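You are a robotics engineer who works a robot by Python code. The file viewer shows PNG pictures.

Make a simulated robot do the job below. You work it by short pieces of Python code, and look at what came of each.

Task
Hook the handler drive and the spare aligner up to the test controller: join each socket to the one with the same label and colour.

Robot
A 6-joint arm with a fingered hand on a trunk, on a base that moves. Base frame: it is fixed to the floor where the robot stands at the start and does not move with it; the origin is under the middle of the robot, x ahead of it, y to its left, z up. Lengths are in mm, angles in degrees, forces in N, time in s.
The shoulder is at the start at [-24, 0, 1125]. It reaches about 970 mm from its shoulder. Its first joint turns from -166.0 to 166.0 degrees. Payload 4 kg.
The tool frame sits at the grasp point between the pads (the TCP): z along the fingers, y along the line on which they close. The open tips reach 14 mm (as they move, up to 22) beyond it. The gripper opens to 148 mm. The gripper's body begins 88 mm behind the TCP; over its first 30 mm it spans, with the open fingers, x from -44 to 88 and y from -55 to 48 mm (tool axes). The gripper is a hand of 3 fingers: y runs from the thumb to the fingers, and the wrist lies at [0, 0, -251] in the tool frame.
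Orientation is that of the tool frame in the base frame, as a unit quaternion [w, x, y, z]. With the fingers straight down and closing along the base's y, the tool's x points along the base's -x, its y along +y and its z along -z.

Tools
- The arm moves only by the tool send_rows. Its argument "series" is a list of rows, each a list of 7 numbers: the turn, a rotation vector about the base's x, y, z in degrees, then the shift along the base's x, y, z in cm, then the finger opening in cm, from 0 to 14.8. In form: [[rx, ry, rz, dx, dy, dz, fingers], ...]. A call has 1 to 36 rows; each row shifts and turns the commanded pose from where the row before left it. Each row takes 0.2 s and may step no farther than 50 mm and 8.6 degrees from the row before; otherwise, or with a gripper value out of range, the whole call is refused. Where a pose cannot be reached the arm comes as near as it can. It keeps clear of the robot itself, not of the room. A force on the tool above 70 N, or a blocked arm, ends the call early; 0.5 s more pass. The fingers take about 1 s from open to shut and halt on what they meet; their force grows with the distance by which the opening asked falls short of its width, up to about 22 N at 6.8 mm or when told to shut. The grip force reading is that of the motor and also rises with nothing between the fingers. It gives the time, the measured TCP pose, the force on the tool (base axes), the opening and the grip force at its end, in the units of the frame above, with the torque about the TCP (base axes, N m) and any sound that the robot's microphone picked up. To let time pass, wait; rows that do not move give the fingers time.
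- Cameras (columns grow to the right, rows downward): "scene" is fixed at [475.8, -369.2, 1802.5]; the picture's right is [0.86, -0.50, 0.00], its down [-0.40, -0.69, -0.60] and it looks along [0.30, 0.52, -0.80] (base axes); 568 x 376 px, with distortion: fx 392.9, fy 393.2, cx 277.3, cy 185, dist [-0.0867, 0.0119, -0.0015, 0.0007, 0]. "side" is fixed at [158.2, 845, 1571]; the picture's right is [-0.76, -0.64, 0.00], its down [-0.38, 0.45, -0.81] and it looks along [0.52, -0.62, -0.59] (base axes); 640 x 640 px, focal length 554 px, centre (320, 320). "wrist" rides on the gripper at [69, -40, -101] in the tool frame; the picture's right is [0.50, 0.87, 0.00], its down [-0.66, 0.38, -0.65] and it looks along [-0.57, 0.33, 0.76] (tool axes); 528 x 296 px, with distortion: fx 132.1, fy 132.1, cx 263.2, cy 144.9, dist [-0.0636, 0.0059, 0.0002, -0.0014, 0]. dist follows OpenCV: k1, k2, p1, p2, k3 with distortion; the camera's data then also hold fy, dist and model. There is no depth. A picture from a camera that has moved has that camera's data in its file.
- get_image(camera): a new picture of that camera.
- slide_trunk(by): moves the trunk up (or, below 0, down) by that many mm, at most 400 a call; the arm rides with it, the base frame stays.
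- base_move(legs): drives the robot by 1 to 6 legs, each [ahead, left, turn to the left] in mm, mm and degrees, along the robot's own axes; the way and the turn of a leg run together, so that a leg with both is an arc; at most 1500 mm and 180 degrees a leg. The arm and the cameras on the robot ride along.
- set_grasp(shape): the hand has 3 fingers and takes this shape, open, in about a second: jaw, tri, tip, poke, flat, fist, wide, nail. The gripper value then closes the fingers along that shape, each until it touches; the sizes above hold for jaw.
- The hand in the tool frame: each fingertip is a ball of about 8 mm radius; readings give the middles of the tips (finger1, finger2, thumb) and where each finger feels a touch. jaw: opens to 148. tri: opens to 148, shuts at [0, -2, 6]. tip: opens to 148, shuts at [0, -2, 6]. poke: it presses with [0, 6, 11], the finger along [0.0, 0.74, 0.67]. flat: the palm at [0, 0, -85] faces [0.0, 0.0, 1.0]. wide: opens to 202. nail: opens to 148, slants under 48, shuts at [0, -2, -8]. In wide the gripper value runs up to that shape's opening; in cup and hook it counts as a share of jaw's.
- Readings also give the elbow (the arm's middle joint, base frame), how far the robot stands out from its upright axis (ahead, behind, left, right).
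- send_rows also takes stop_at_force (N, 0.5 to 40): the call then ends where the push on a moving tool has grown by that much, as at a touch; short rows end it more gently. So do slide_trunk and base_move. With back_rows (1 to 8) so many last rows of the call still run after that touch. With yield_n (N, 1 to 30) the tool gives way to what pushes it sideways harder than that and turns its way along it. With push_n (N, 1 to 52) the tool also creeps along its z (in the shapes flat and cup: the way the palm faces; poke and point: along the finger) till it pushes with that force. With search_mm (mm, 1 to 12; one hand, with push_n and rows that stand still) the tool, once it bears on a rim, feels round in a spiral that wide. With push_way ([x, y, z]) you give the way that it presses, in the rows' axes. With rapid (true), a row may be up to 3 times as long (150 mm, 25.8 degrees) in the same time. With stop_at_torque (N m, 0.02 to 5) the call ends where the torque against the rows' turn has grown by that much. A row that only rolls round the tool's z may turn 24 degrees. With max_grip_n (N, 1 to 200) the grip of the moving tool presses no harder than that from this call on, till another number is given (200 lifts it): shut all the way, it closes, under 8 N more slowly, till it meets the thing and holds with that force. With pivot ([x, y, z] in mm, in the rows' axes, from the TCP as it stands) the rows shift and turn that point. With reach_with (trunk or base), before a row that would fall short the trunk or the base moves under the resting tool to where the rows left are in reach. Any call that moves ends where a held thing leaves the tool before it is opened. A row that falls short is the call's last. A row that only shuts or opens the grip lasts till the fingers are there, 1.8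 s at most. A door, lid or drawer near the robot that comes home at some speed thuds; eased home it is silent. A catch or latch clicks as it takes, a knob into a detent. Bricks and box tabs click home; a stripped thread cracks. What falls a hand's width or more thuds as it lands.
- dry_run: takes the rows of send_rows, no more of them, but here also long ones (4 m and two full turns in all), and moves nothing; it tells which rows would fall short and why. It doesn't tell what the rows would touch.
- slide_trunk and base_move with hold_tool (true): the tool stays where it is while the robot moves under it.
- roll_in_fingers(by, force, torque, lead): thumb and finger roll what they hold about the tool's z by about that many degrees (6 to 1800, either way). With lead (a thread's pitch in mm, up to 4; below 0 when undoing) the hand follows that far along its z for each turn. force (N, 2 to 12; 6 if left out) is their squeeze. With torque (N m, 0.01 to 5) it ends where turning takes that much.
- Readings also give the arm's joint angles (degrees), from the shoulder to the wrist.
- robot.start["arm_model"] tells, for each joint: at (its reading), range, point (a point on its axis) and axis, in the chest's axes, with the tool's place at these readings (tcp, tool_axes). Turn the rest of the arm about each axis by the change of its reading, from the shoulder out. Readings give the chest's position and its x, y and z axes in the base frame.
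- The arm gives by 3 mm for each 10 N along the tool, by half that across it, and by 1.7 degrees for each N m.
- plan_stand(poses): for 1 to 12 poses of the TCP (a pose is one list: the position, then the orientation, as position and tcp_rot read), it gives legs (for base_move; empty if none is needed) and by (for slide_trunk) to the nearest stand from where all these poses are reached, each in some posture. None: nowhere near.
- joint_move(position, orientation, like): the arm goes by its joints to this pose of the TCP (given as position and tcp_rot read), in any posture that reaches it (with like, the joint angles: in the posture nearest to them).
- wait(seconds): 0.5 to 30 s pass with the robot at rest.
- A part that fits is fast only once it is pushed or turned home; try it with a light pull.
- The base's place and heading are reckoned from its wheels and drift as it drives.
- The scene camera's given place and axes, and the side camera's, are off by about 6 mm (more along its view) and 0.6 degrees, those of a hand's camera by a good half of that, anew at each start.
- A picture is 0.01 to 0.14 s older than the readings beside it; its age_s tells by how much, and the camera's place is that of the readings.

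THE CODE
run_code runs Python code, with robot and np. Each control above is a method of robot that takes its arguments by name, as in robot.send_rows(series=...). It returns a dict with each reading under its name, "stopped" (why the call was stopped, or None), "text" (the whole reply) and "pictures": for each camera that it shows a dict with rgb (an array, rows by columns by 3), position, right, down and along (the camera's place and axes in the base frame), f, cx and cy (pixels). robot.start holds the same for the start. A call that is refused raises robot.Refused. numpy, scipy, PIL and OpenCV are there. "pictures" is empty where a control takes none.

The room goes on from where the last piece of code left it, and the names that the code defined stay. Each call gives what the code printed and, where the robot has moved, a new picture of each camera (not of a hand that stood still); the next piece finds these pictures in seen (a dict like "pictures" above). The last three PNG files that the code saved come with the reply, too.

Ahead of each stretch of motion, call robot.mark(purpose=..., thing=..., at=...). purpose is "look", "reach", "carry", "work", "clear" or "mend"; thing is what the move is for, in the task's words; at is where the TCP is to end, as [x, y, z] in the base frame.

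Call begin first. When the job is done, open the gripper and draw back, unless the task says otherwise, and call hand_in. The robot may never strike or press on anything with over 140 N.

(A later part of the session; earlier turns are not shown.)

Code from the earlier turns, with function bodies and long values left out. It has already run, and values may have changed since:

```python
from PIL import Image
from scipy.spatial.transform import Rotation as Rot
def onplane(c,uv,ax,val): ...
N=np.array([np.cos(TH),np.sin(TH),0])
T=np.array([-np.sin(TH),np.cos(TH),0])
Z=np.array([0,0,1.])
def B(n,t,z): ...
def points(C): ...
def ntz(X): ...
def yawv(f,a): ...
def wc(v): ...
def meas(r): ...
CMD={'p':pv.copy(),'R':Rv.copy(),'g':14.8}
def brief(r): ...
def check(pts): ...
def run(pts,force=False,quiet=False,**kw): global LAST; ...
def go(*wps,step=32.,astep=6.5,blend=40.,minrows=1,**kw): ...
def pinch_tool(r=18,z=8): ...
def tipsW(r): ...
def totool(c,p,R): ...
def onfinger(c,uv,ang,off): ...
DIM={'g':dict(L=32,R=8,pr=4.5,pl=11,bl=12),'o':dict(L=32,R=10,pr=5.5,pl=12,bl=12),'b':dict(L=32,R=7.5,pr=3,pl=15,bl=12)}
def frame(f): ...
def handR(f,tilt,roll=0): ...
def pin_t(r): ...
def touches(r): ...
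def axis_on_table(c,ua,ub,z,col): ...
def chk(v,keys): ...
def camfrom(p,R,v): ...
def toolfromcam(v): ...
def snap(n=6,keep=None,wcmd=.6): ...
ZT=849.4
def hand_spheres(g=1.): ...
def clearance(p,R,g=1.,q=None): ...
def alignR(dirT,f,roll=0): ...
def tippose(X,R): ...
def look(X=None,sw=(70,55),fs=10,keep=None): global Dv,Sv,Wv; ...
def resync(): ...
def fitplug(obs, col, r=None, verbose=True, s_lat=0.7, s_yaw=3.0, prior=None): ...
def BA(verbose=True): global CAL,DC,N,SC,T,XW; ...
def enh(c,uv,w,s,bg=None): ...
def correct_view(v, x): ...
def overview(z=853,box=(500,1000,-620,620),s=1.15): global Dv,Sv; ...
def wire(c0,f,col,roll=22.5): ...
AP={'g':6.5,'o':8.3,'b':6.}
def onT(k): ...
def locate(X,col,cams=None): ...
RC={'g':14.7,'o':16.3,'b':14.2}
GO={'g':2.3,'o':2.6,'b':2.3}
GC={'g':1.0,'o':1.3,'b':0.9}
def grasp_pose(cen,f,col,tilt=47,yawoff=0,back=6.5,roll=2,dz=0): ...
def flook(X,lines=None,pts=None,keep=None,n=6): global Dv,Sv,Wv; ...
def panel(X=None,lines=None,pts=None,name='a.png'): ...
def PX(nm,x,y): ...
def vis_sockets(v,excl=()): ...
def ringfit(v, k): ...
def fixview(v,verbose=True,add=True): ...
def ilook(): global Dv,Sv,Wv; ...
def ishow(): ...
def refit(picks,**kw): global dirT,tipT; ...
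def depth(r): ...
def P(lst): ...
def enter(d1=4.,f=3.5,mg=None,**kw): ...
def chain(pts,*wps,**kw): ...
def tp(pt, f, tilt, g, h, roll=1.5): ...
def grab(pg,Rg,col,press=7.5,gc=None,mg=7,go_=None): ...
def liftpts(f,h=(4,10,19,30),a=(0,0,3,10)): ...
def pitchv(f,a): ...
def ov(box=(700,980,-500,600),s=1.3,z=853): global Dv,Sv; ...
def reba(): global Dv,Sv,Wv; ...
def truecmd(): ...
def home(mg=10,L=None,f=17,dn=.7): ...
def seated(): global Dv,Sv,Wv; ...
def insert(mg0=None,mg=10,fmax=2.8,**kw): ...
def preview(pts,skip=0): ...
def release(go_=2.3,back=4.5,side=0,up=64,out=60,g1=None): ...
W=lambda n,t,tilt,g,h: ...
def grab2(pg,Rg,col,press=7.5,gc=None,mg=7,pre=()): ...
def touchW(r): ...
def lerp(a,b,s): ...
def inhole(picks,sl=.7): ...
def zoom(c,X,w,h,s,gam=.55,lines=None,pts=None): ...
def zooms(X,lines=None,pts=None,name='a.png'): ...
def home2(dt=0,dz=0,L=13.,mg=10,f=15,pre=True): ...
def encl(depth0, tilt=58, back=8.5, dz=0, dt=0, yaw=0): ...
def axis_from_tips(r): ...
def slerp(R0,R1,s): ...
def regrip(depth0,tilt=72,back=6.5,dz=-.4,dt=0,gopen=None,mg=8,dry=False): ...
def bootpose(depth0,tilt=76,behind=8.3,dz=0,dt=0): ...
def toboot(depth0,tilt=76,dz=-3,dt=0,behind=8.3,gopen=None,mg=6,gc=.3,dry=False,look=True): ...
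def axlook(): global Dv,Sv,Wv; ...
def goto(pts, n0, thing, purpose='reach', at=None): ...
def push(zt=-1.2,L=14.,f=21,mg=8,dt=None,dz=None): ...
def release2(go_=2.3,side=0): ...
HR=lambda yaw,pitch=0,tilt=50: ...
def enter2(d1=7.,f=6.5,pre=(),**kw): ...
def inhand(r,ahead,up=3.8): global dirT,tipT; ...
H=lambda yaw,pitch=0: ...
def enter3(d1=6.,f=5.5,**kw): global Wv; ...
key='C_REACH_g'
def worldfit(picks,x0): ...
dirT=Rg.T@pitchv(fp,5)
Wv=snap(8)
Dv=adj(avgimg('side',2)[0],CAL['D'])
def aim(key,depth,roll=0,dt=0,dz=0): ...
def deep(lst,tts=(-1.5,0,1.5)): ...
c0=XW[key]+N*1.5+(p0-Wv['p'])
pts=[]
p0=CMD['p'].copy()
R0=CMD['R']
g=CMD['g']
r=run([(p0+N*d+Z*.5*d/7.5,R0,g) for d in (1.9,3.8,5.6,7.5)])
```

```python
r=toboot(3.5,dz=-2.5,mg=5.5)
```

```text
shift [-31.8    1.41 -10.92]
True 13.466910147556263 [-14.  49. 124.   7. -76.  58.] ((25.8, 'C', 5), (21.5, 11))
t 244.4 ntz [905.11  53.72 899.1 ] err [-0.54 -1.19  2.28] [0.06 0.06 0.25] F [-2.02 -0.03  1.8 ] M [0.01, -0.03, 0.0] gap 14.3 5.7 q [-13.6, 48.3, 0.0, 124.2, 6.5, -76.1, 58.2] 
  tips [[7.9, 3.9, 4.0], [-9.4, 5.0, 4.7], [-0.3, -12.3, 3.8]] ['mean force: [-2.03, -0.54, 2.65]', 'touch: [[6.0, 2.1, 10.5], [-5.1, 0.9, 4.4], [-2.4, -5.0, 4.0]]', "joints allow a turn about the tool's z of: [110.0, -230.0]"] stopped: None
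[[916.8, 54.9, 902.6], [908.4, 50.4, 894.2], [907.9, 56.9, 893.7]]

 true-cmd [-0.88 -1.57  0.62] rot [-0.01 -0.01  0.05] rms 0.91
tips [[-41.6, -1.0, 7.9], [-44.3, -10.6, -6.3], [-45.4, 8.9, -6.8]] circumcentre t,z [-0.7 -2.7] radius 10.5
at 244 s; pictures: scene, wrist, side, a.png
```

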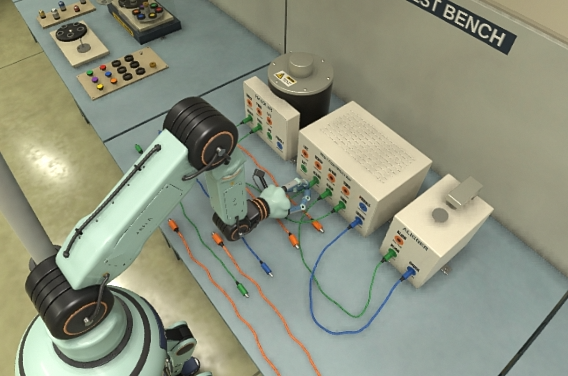

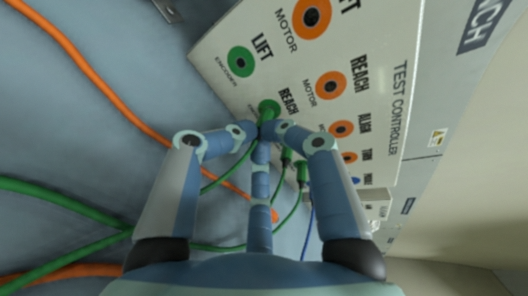

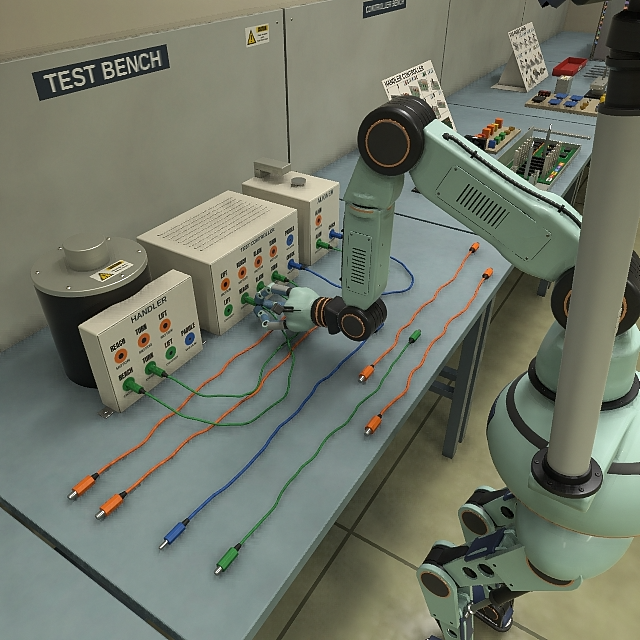

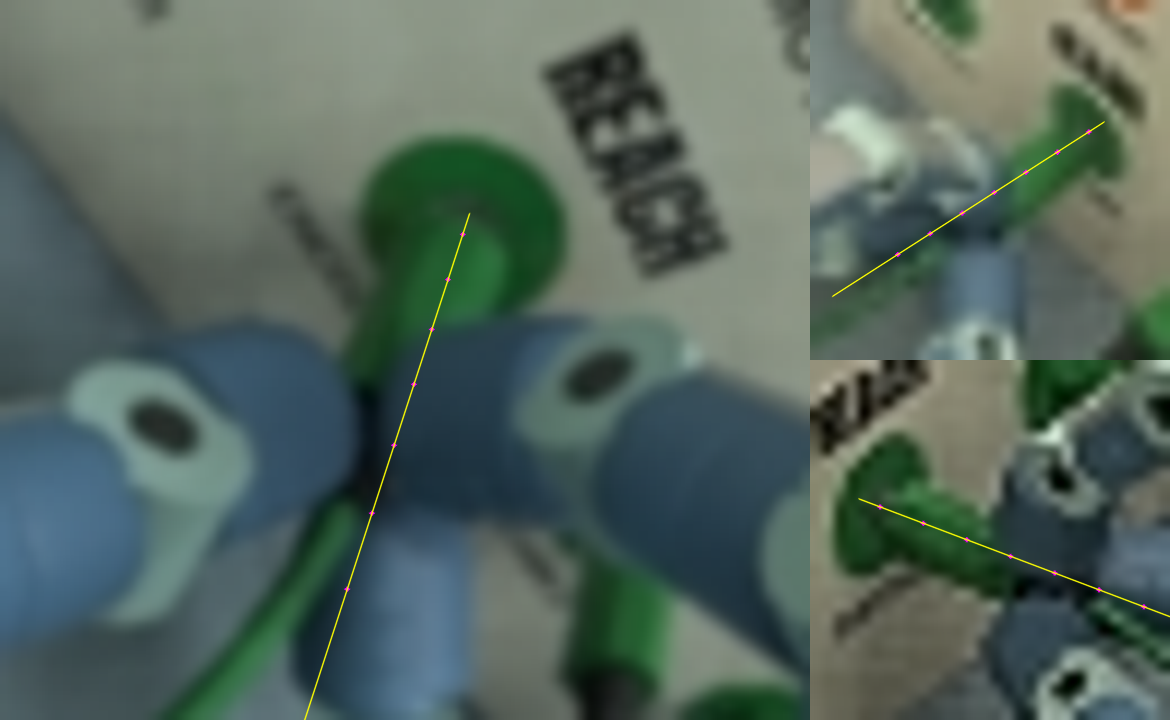

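```python
PITCH=0
r=push(zt=-1.2,L=15,f=22)
```

```text
correct 0.8 5.4
t 246.6 ntz [911.07  56.86 904.  ] err [-9.58  1.14  1.79] [-0.07  0.27  0.12] F [-19.73  -1.22   3.1 ] M [0.0, 0.0, -0.05] gap 12.9 8.0 q [-13.9, 47.6, 0.0, 123.2, 6.9, -74.0, 57.9] 
  tips [[5.9, 2.6, 3.2], [-9.9, 4.5, 3.1], [-0.3, -11.3, 3.3]] ['touch: [[4.4, 0.9, 10.6], [-7.4, 1.3, 8.4], [-2.1, -5.5, 5.7]]', "joints allow a turn about the tool's z of: [110.0, -230.0]", 'heard: snap'] stopped: None
depth [-11.21   1.33  12.35] tips [[-36.6, 2.7, 12.3], [-39.8, -6.9, -0.0], [-39.5, 11.6, 0.3]]

 true-cmd [-9.62 -0.56  0.52] rot [-0.01 -0.08  0.05] rms 0.64
tips [[-36.6, 1.0, 11.0], [-39.8, -8.6, -1.3], [-39.6, 9.9, -1.0]] circumcentre t,z [0.6 1.4] radius 9.6
SNAP 8
at 247 s; pictures: scene, wrist, side, a.png
```

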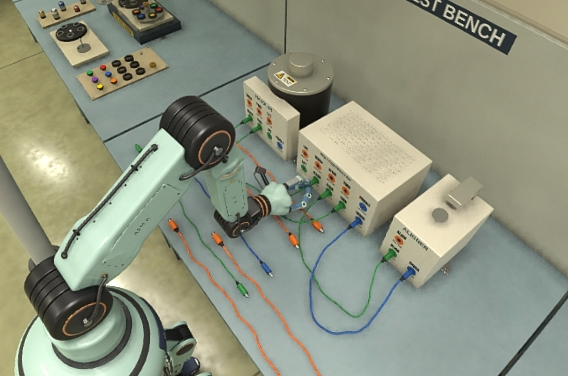

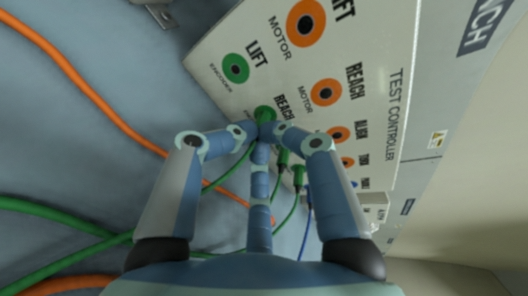

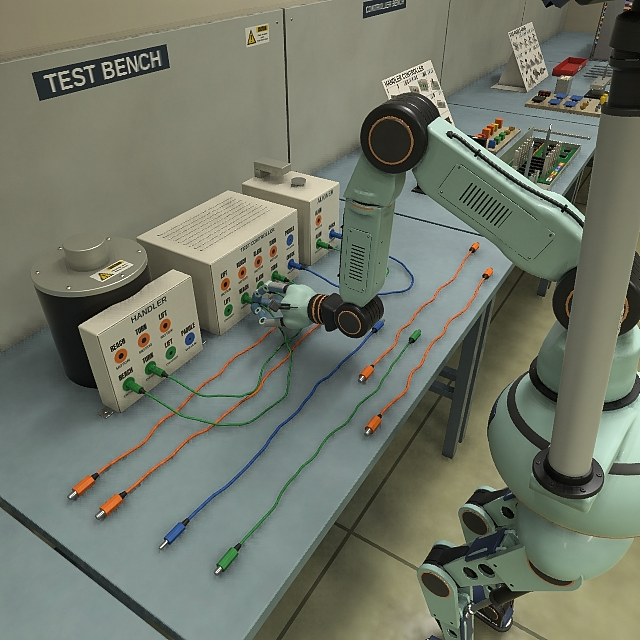

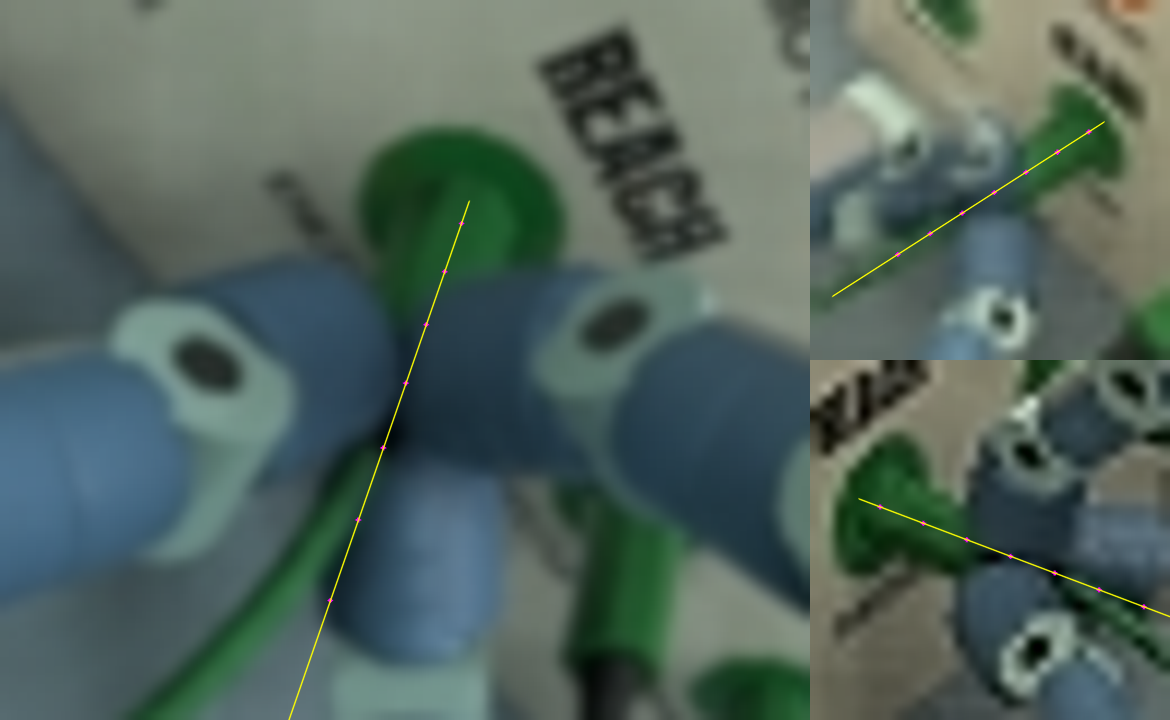

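```python
print(DIM,RC,GO,GC)
ov(box=(520,980,-150,650),s=1.5)
```

```text
{'g': {'L': 28.5, 'R': 7, 'pr': 3.5, 'pl': 10, 'bl': 12}, 'o': {'L': 30, 'R': 8.4, 'pr': 4.5, 'pl': 12, 'bl': 11}, 'b': {'L': 29.5, 'R': 6.5, 'pr': 3, 'pl': 13, 'bl': 11.5}} {'g': 14.7, 'o': 16.3, 'b': 14.2} {'g': 2.3, 'o': 2.6, 'b': 2.3} {'g': 1.0, 'o': 1.3, 'b': 0.9}
at 247 s; pictures: c.png
```

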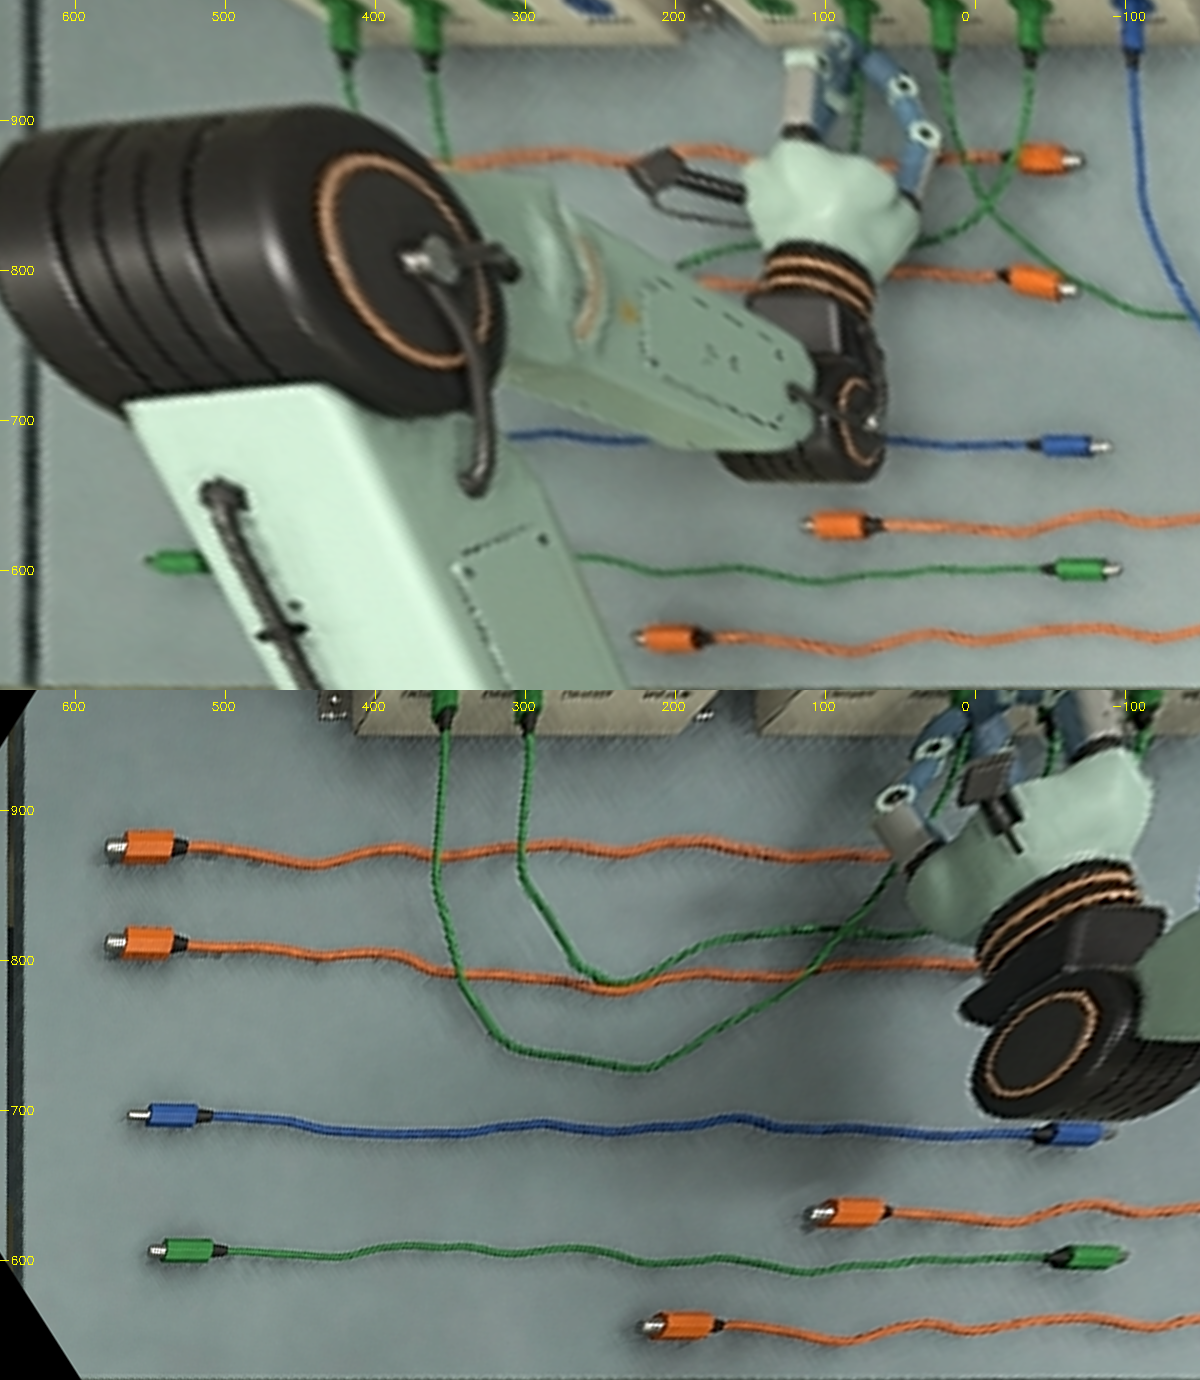

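```python
col='b'
cen=locate(B(694,534,856),'b',cams=(Dv,)); cen=B(694.5,534,ZT+AP['b'])
fp=yawv(N,90)
pg,Rg=grasp_pose(cen,fp,col,tilt=50,back=6,roll=1)
pts=release2(2.3); n0=len(pts)
pts=chain(pts,(B(850,130,1000),HR(15,0,62),2.3),(B(740,400,985),HR(65,0,52),2.3),(pg+Z*50-fp*15,Rg,2.3),(pg+Z*17,Rg,2.3),step=42,astep=7.5)
preview(pts)
run(pts[:n0+1],quiet=True); r=goto(pts[n0+1:],0,'blue lead, left plug',at=pg)
flook(cen,lines=wire(cen,fp,col))
```

```text
[695.09 535.9  856.2 ] 
rows 23 ok True dq 9 qmin [-46.  20.  99. -85. -75.  57.] qmax [-14.  48. 135.   8. -29. 102.] box (21.7, 'C', 5) end ((188.2, 'H', 4), (16.9, 9)) table (16.9, 9)
t 251.9 ntz [695.13 528.84 887.1 ] err [ 0.46  0.87 -0.52] [0.1  0.04 0.25] F [-0.86 -0.39 -1.  ] M [0.03, -0.01, 0.0] gap 23.7 0.2 q [-45.9, 46.1, 0.0, 99.1, -83.8, -33.4, 99.9] 
  tips [[16.5, 8.9, 6.0], [-16.2, 10.0, 6.1], [-0.3, -19.9, 6.3]] ["joints allow a turn about the tool's z of: [70.0, -270.0]"] stopped: None
at 252 s; pictures: scene, wrist, side, a.png
```

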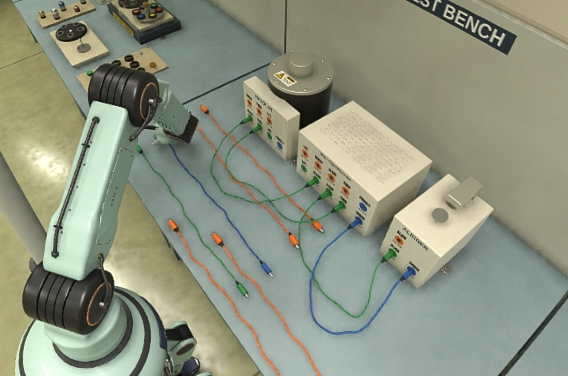

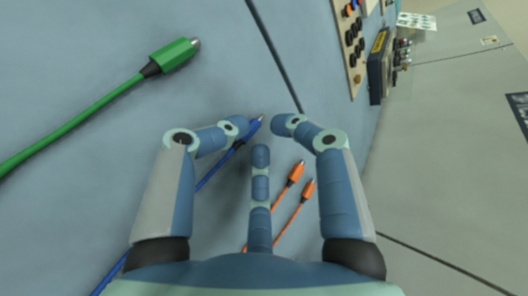

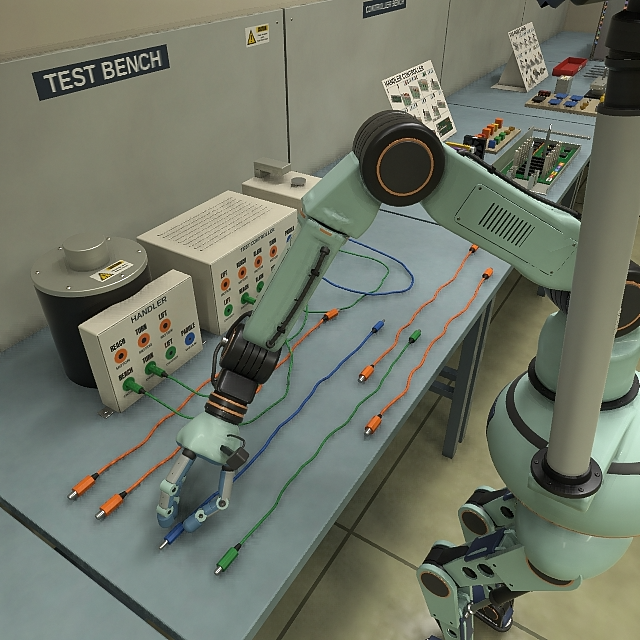

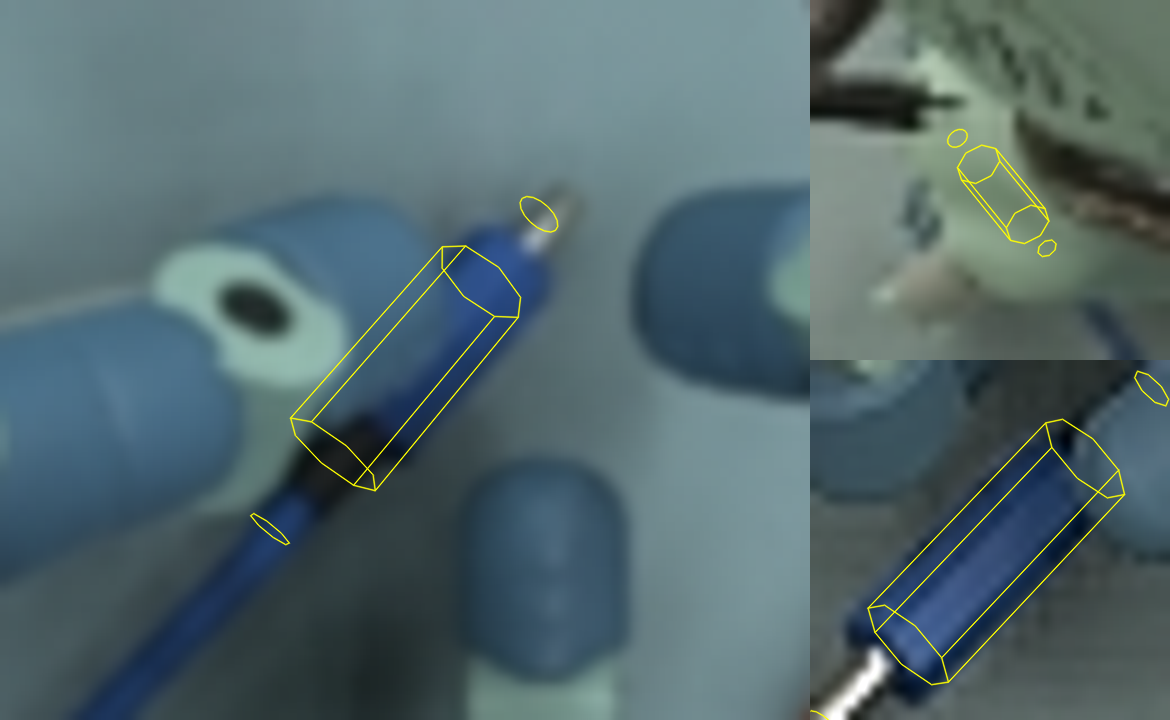

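```python
for s,x,y in [(54,303,497),(0,566,197)]:
    print(s,ntz(onplane(wc(Wv),PX('W',x,y),2,ZT+AP['b']-(1.5 if s>50 else 0))))
cen=B(696,539,ZT+AP['b']); panel(cen,lines=wire(cen,fp,col))
```

```text
54 [695.9 513.5 853.9]
0 [695.96 566.88 855.4 ]
at 252 s; pictures: a.png
```

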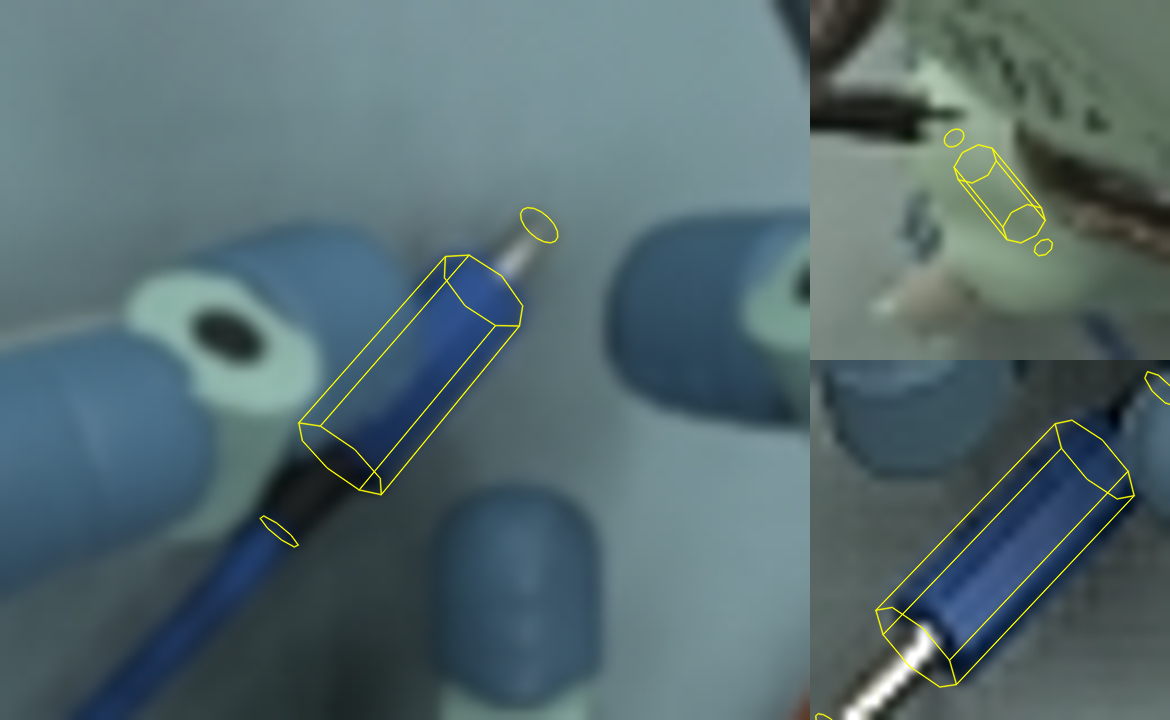

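```python
pg,Rg=grasp_pose(cen,fp,col,tilt=50,back=6,roll=1)
robot.mark(purpose='reach',thing='blue lead, left plug',at=list(map(float,pg)))
r=grab(pg,Rg,col,press=7.5); print(touchW(r))
flook(cen,lines=wire(cen,fp,col))
```

```text
t 253.8 ntz [694.76 532.92 867.2 ] err [-1.4  -0.05  4.08] [0.24 0.26 0.28] F [-1.92 -0.75  6.3 ] M [0.0, 0.08, -0.02] gap 15.4 6.9 q [-46.0, 49.1, 0.0, 97.2, -81.8, -33.7, 97.8] 
  tips [[5.5, 3.1, 2.9], [-10.6, 7.8, 4.6], [0.3, -14.2, 3.7]] ['touch: [[3.1, 4.3, 10.5], [-8.2, 2.9, 4.8], [-3.2, -11.0, 9.2]]', "joints allow a turn about the tool's z of: [70.0, -270.0]"] stopped: None
tips [694.73 539.18 870.2  706.66 533.14 859.94 682.16 531.33 859.84] pinch dist 24.6
[[696.8, 544.1, 864.2], [701.2, 533.0, 859.6], [686.6, 534.7, 855.1]]
at 254 s; pictures: scene, wrist, side, a.png
```

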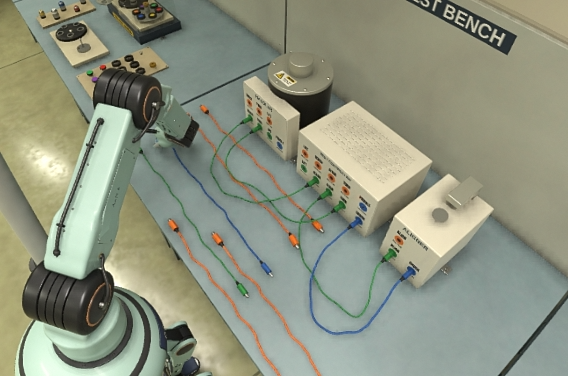

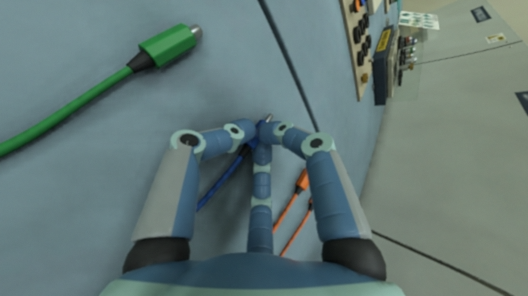

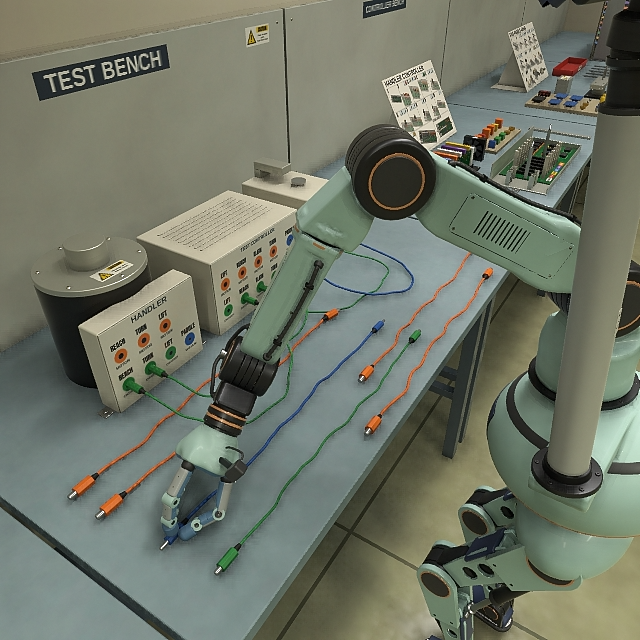

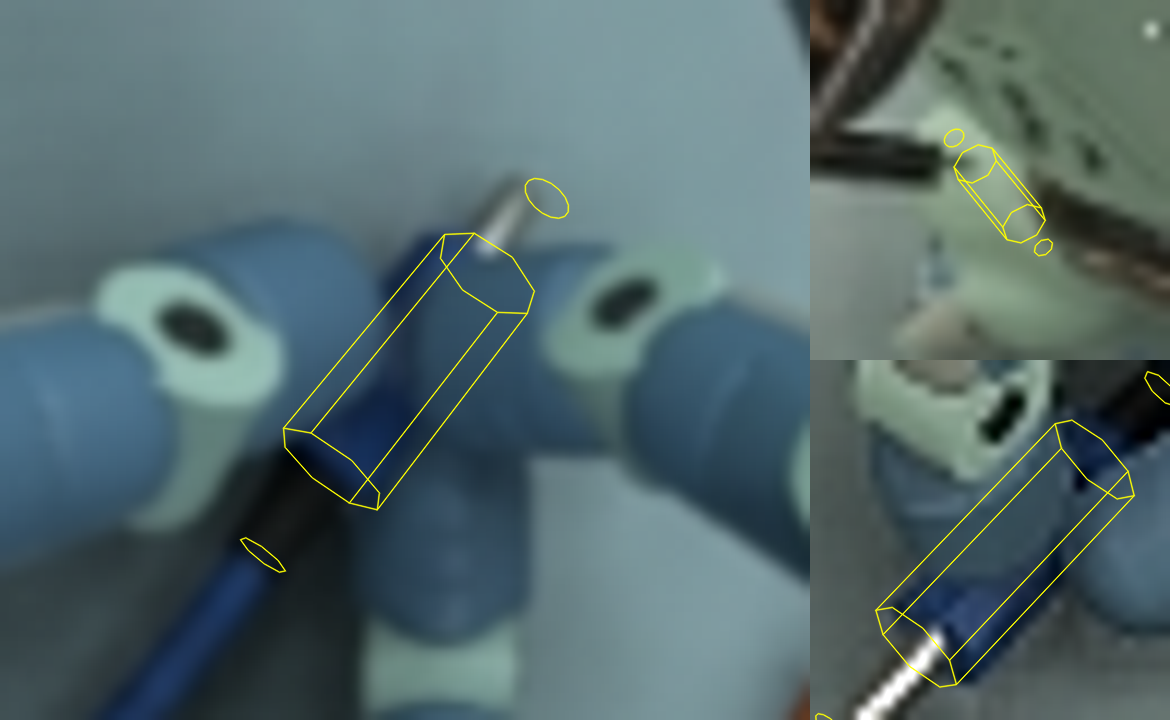

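```python
key='H_PADDLE_b'
inhand(r,34.5,up=4.2)
Rt=alignR(dirT,N); pt=tippose(XW[key]-N*12,Rt)
pts=liftpts(fp,h=(4,10,19),a=(0,0,2))
pts=chain(pts,(B(725,480,935),alignR(dirT,pitchv(yawv(N,62),6)),CMD['g']),(B(800,300,955),alignR(dirT,pitchv(yawv(N,15),4)),CMD['g']),(pt-N*35+Z*10,Rt,CMD['g']),(pt,Rt,CMD['g']),step=34,astep=6.5)
preview(pts)
r=goto(pts,0,'blue lead to handler PADDLE','carry'); ilook()
```

```text
rows 23 ok True dq 11 qmin [-48.  29.  97. -83. -39.  31.] qmax [-34.  49. 127.  48. -31. 100.] box (22.3, 'H', 5) end ((22.3, 'H', 5), (40.9, 9)) table (-0.8, 9)
t 258.9 ntz [905.54 228.18 909.1 ] err [-0.99  1.82  0.43] [-0.28 -0.13  0.46] F [-0.05 -0.4  -0.4 ] M [0.0, 0.01, 0.0] gap 14.6 3.7 q [-34.7, 38.3, 0.0, 110.1, 48.3, -32.1, 30.8] 
  tips [[8.0, 5.2, 4.0], [-13.1, 8.3, 5.3], [-0.5, -15.2, 5.6]] ['touch: [-, [-8.2, 2.3, 6.4], [-2.5, -10.4, 5.1]]', "joints allow a turn about the tool's z of: [140.0, -200.0]"] stopped: None
H_LIFT_o [0.22 1.19] 13.3 32; H_LIFT_g [0.25 1.55] 13.2 48; H_PADDLE_b [0.79 1.51] 13.4 34; C_LIFT_o [ 1.42 -0.96] 15.2 21; 
 true-cmd [-0.54  0.34 -0.63] rot [-0.06  0.07 -0.03] rms 1.64
tip-socket [-12.53   0.46  -0.61] dir [1.   0.01 0.  ]
at 259 s; pictures: scene, wrist, side, a.png, b.png
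```

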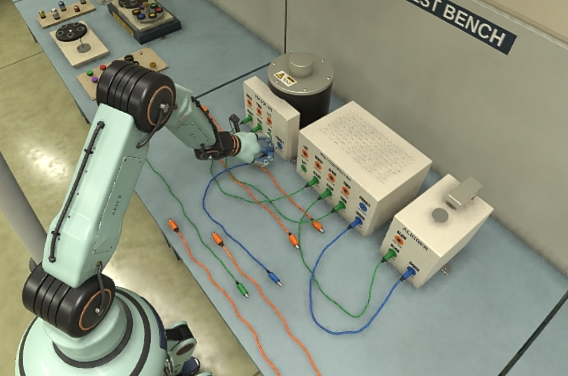

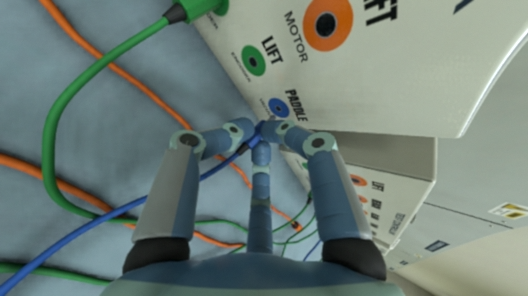

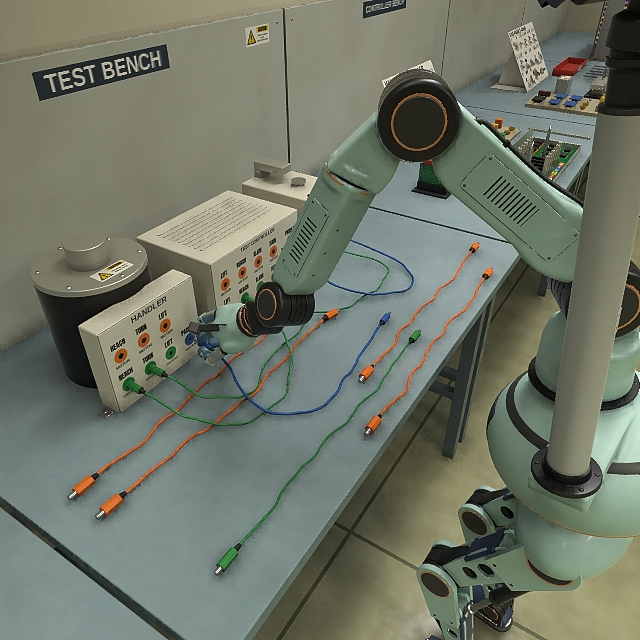

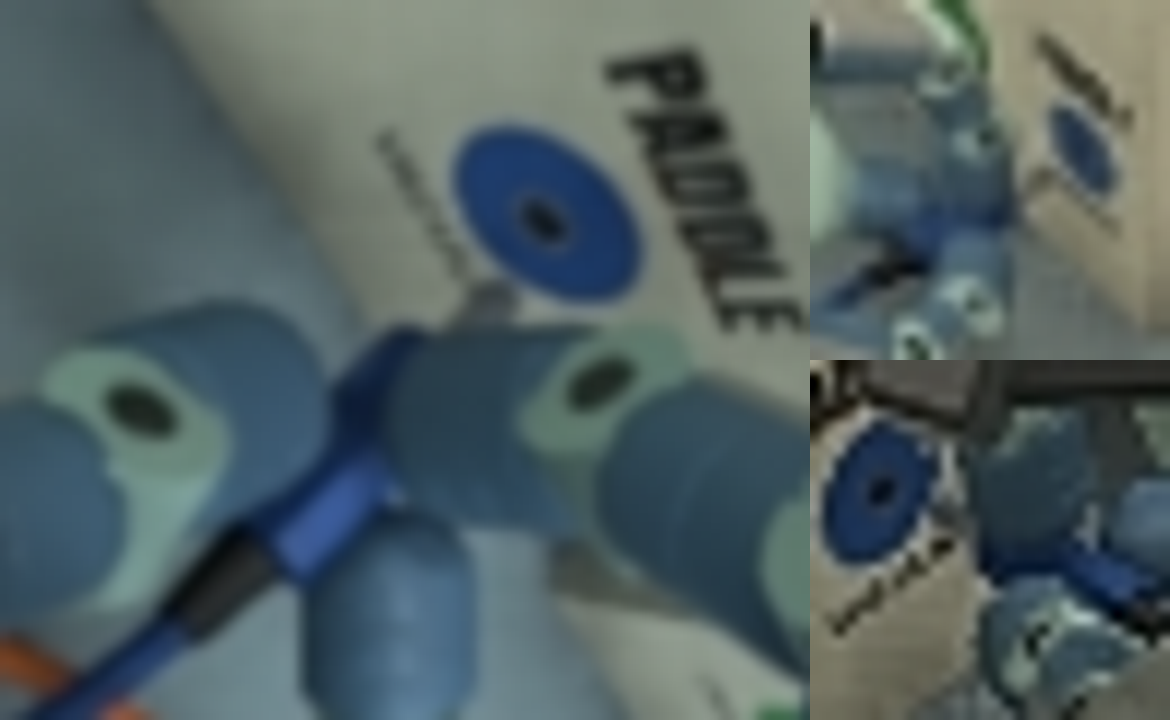

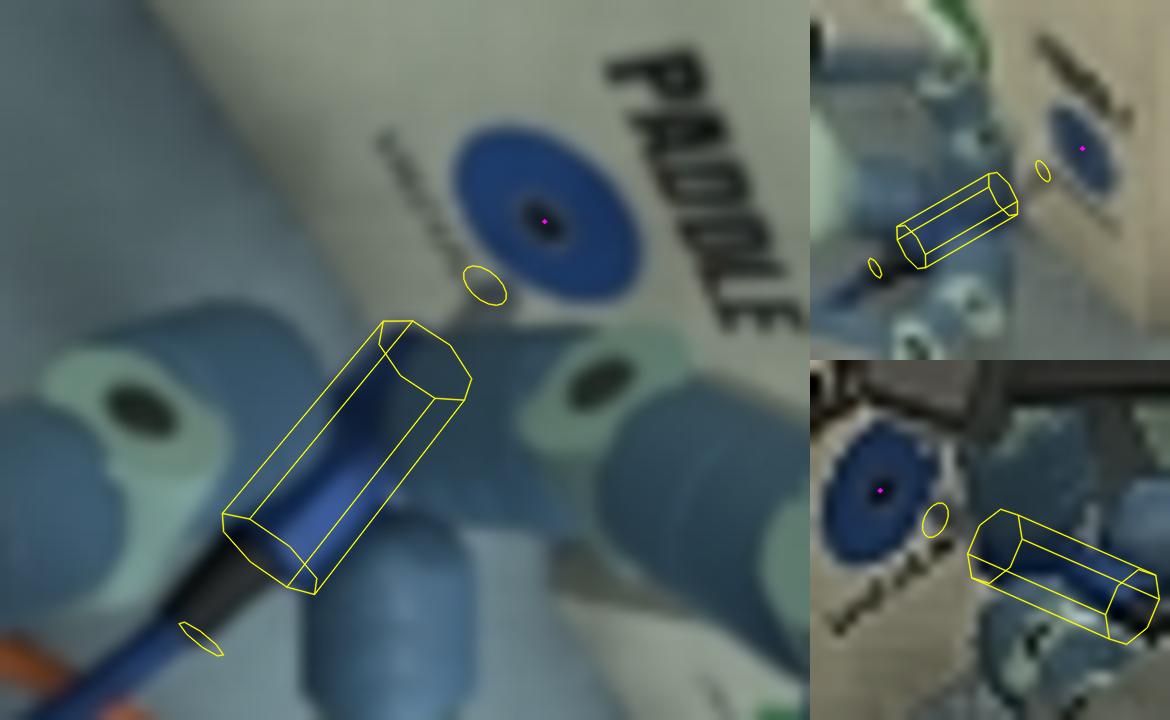

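```python
refit(P([('W',54,180,632,.3),('W',42.5,264,553,.4),('W',0,494,293,.3),('S',54,866,280,.5),('S',42.5,915,255,.6),('S',0,1042,183,.6),('D',0,943,514,.7)]))
ishow()
```

```text
tip [11.1   7.72 32.53] tilt 45.7 yaw 1.5 pinch behind tip 34.1 lat 0.2 up 3.8 res [ 1.2  0.1 -2.1 -0.2 -0.   0.6  1.4 -0.8 -0.5 -0.3  0.4 -1.6 -0.3 -0.3  0.3  0.9  0.2] 
 world tip [939.58 225.69 897.47] dir [ 1.   -0.02  0.08]
tip-socket [-12.73  -0.79   0.31]
tip-socket [-12.73  -0.79   0.31] dir [ 1.   -0.02  0.08]
at 259 s; pictures: a.png, b.png
```

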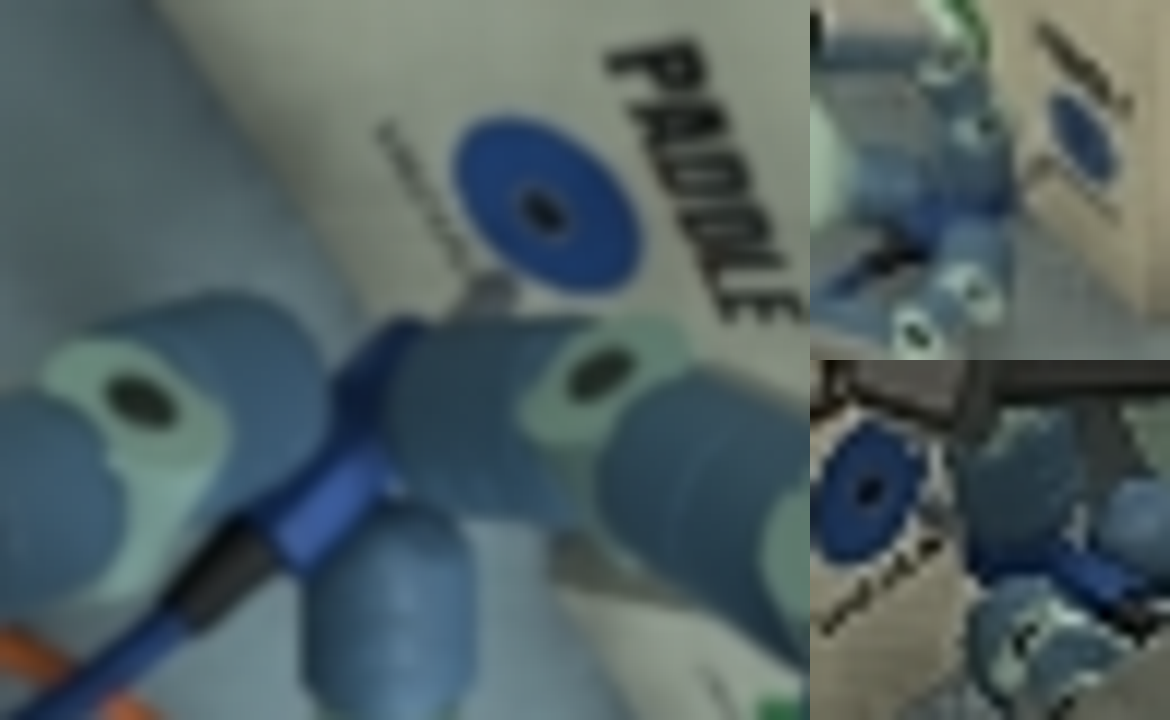

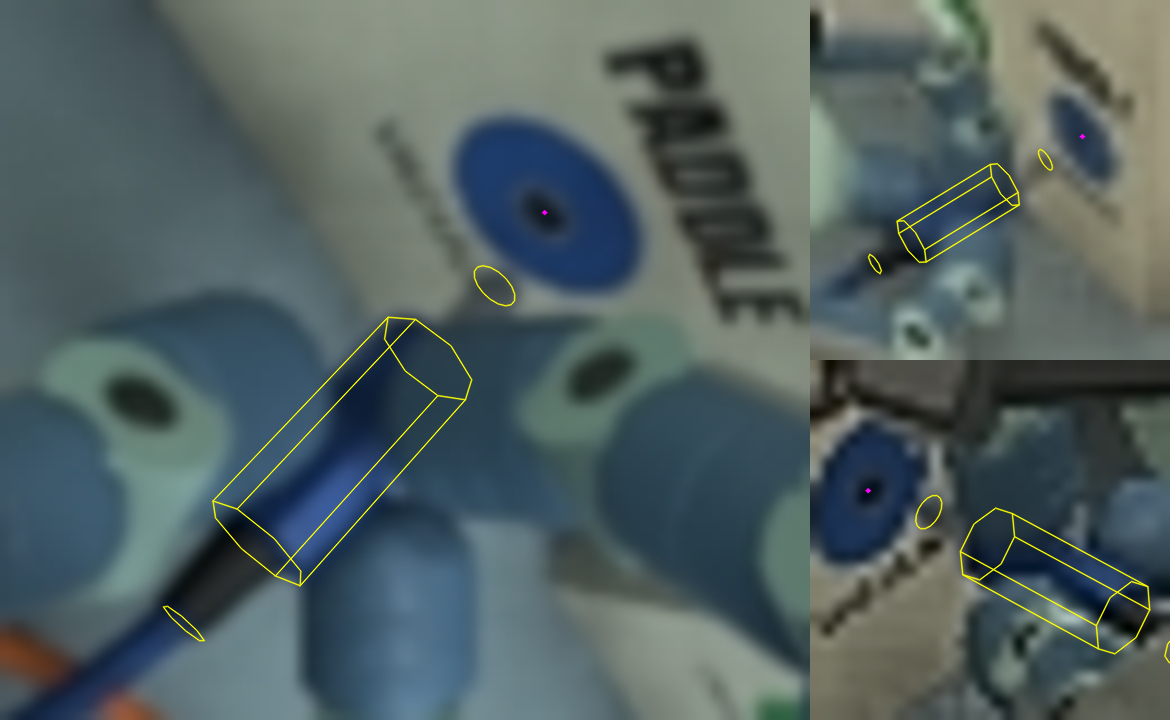

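```python
r=enter3(d1=8,f=5.5)
```

```text
true-cmd [ 0.72 -0.86 -0.57] rot [ 0.01 -0.01  0.04] rms 0.49
before hole [-3.26 -0.92 -0.5 ]
t 261.1 ntz [924.7  226.64 911.8 ] err [-2.9  -0.11  1.55] [ 0.07 -0.29 -0.37] F [-0.12 -0.89  0.4 ] M [-0.01, 0.02, 0.03] gap 10.9 5.2 q [-32.8, 38.2, 0.0, 104.9, 57.1, -24.0, 19.6] 
  tips [[7.2, 4.3, 3.4], [-8.3, 3.9, 3.0], [0.0, -10.4, 4.0]] ["joints allow a turn about the tool's z of: [150.0, -190.0]", 'stopped in row 5: the held thing left the tool; the commanded pose is now the measured one'] stopped: stopped in row 5: the held thing left the tool; the commanded pose is now the measured one
entered? [ 5.17 -0.31  1.72] F [-0.12 -0.89  0.4 ] grip 5.2 10.9 [[7.2, 4.3, 3.4], [-8.3, 3.9, 3.0], [0.0, -10.4, 4.0]] []

 true-cmd [ 0.17 -0.63  1.05] rot [ 0.01 -0.    0.02] rms 0.2
hand says [ 5.31 -0.68  1.14]
at 261 s; pictures: scene, wrist, side, a.png
```

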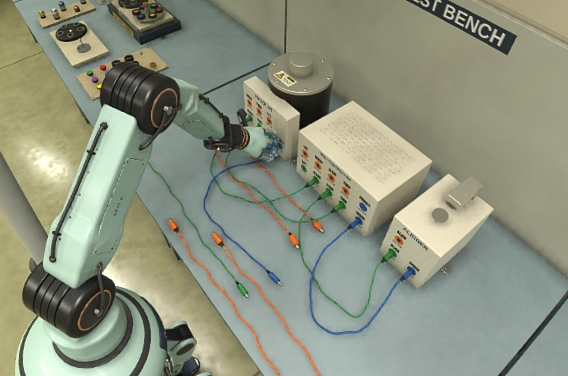

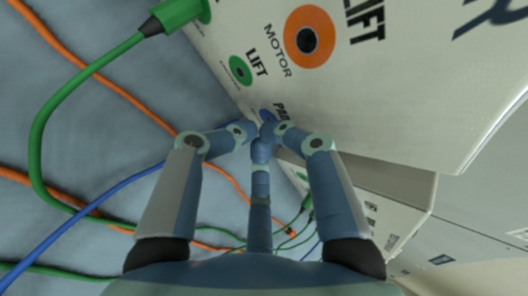

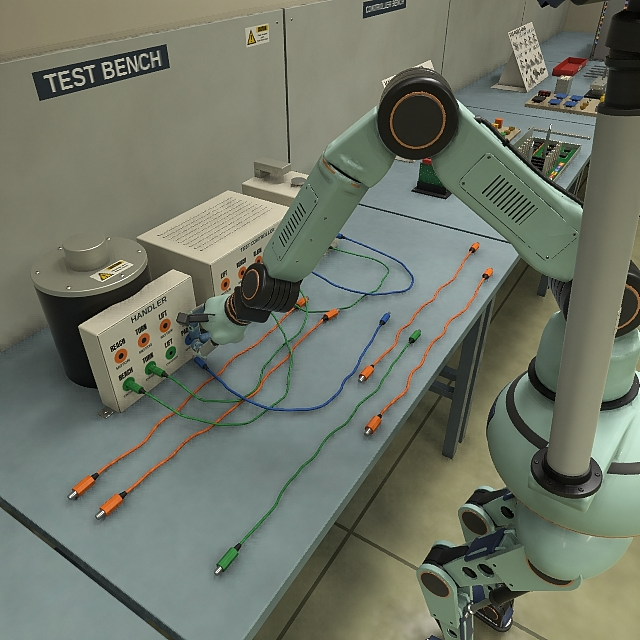

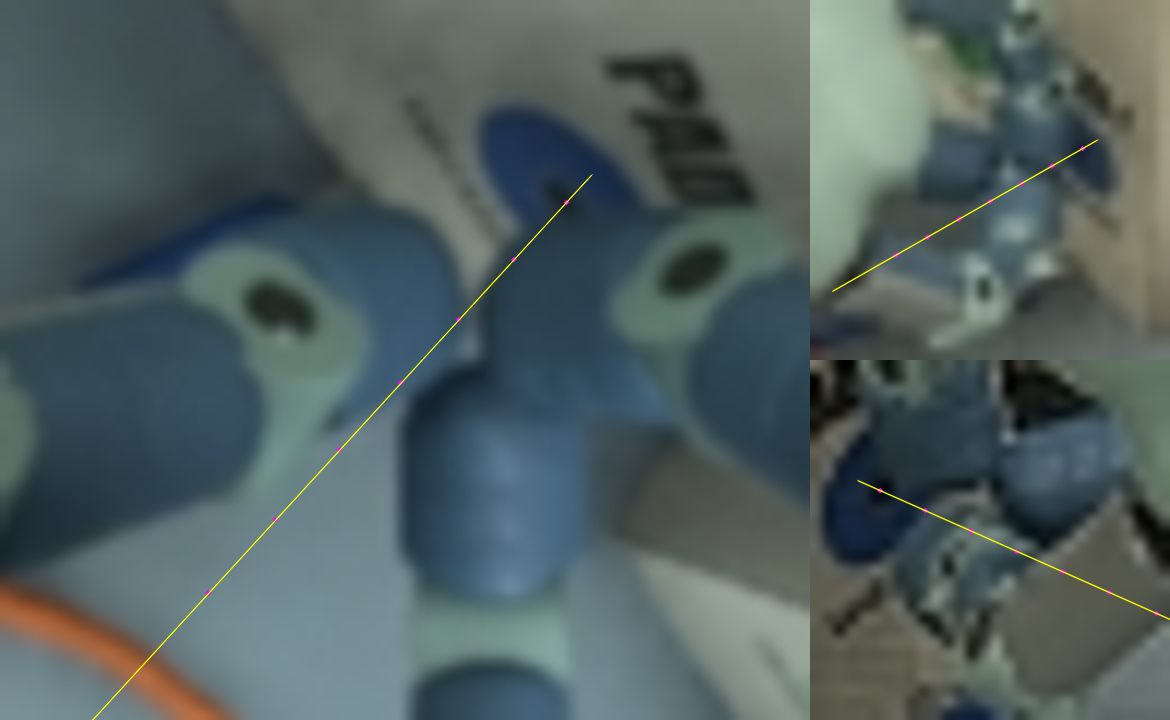

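```python
resync(); CMD['g']=0.9
X=B(915,225,856)
Image.fromarray(np.hstack([zoom(wc(Wv),X,70,60,8),zoom(Dv,X,32,32,15,gam=.7)[:960]])).save('a.png')
ov(box=(560,980,-150,450),s=1.8)
```

```text
at 261 s; pictures: a.png, c.png
```

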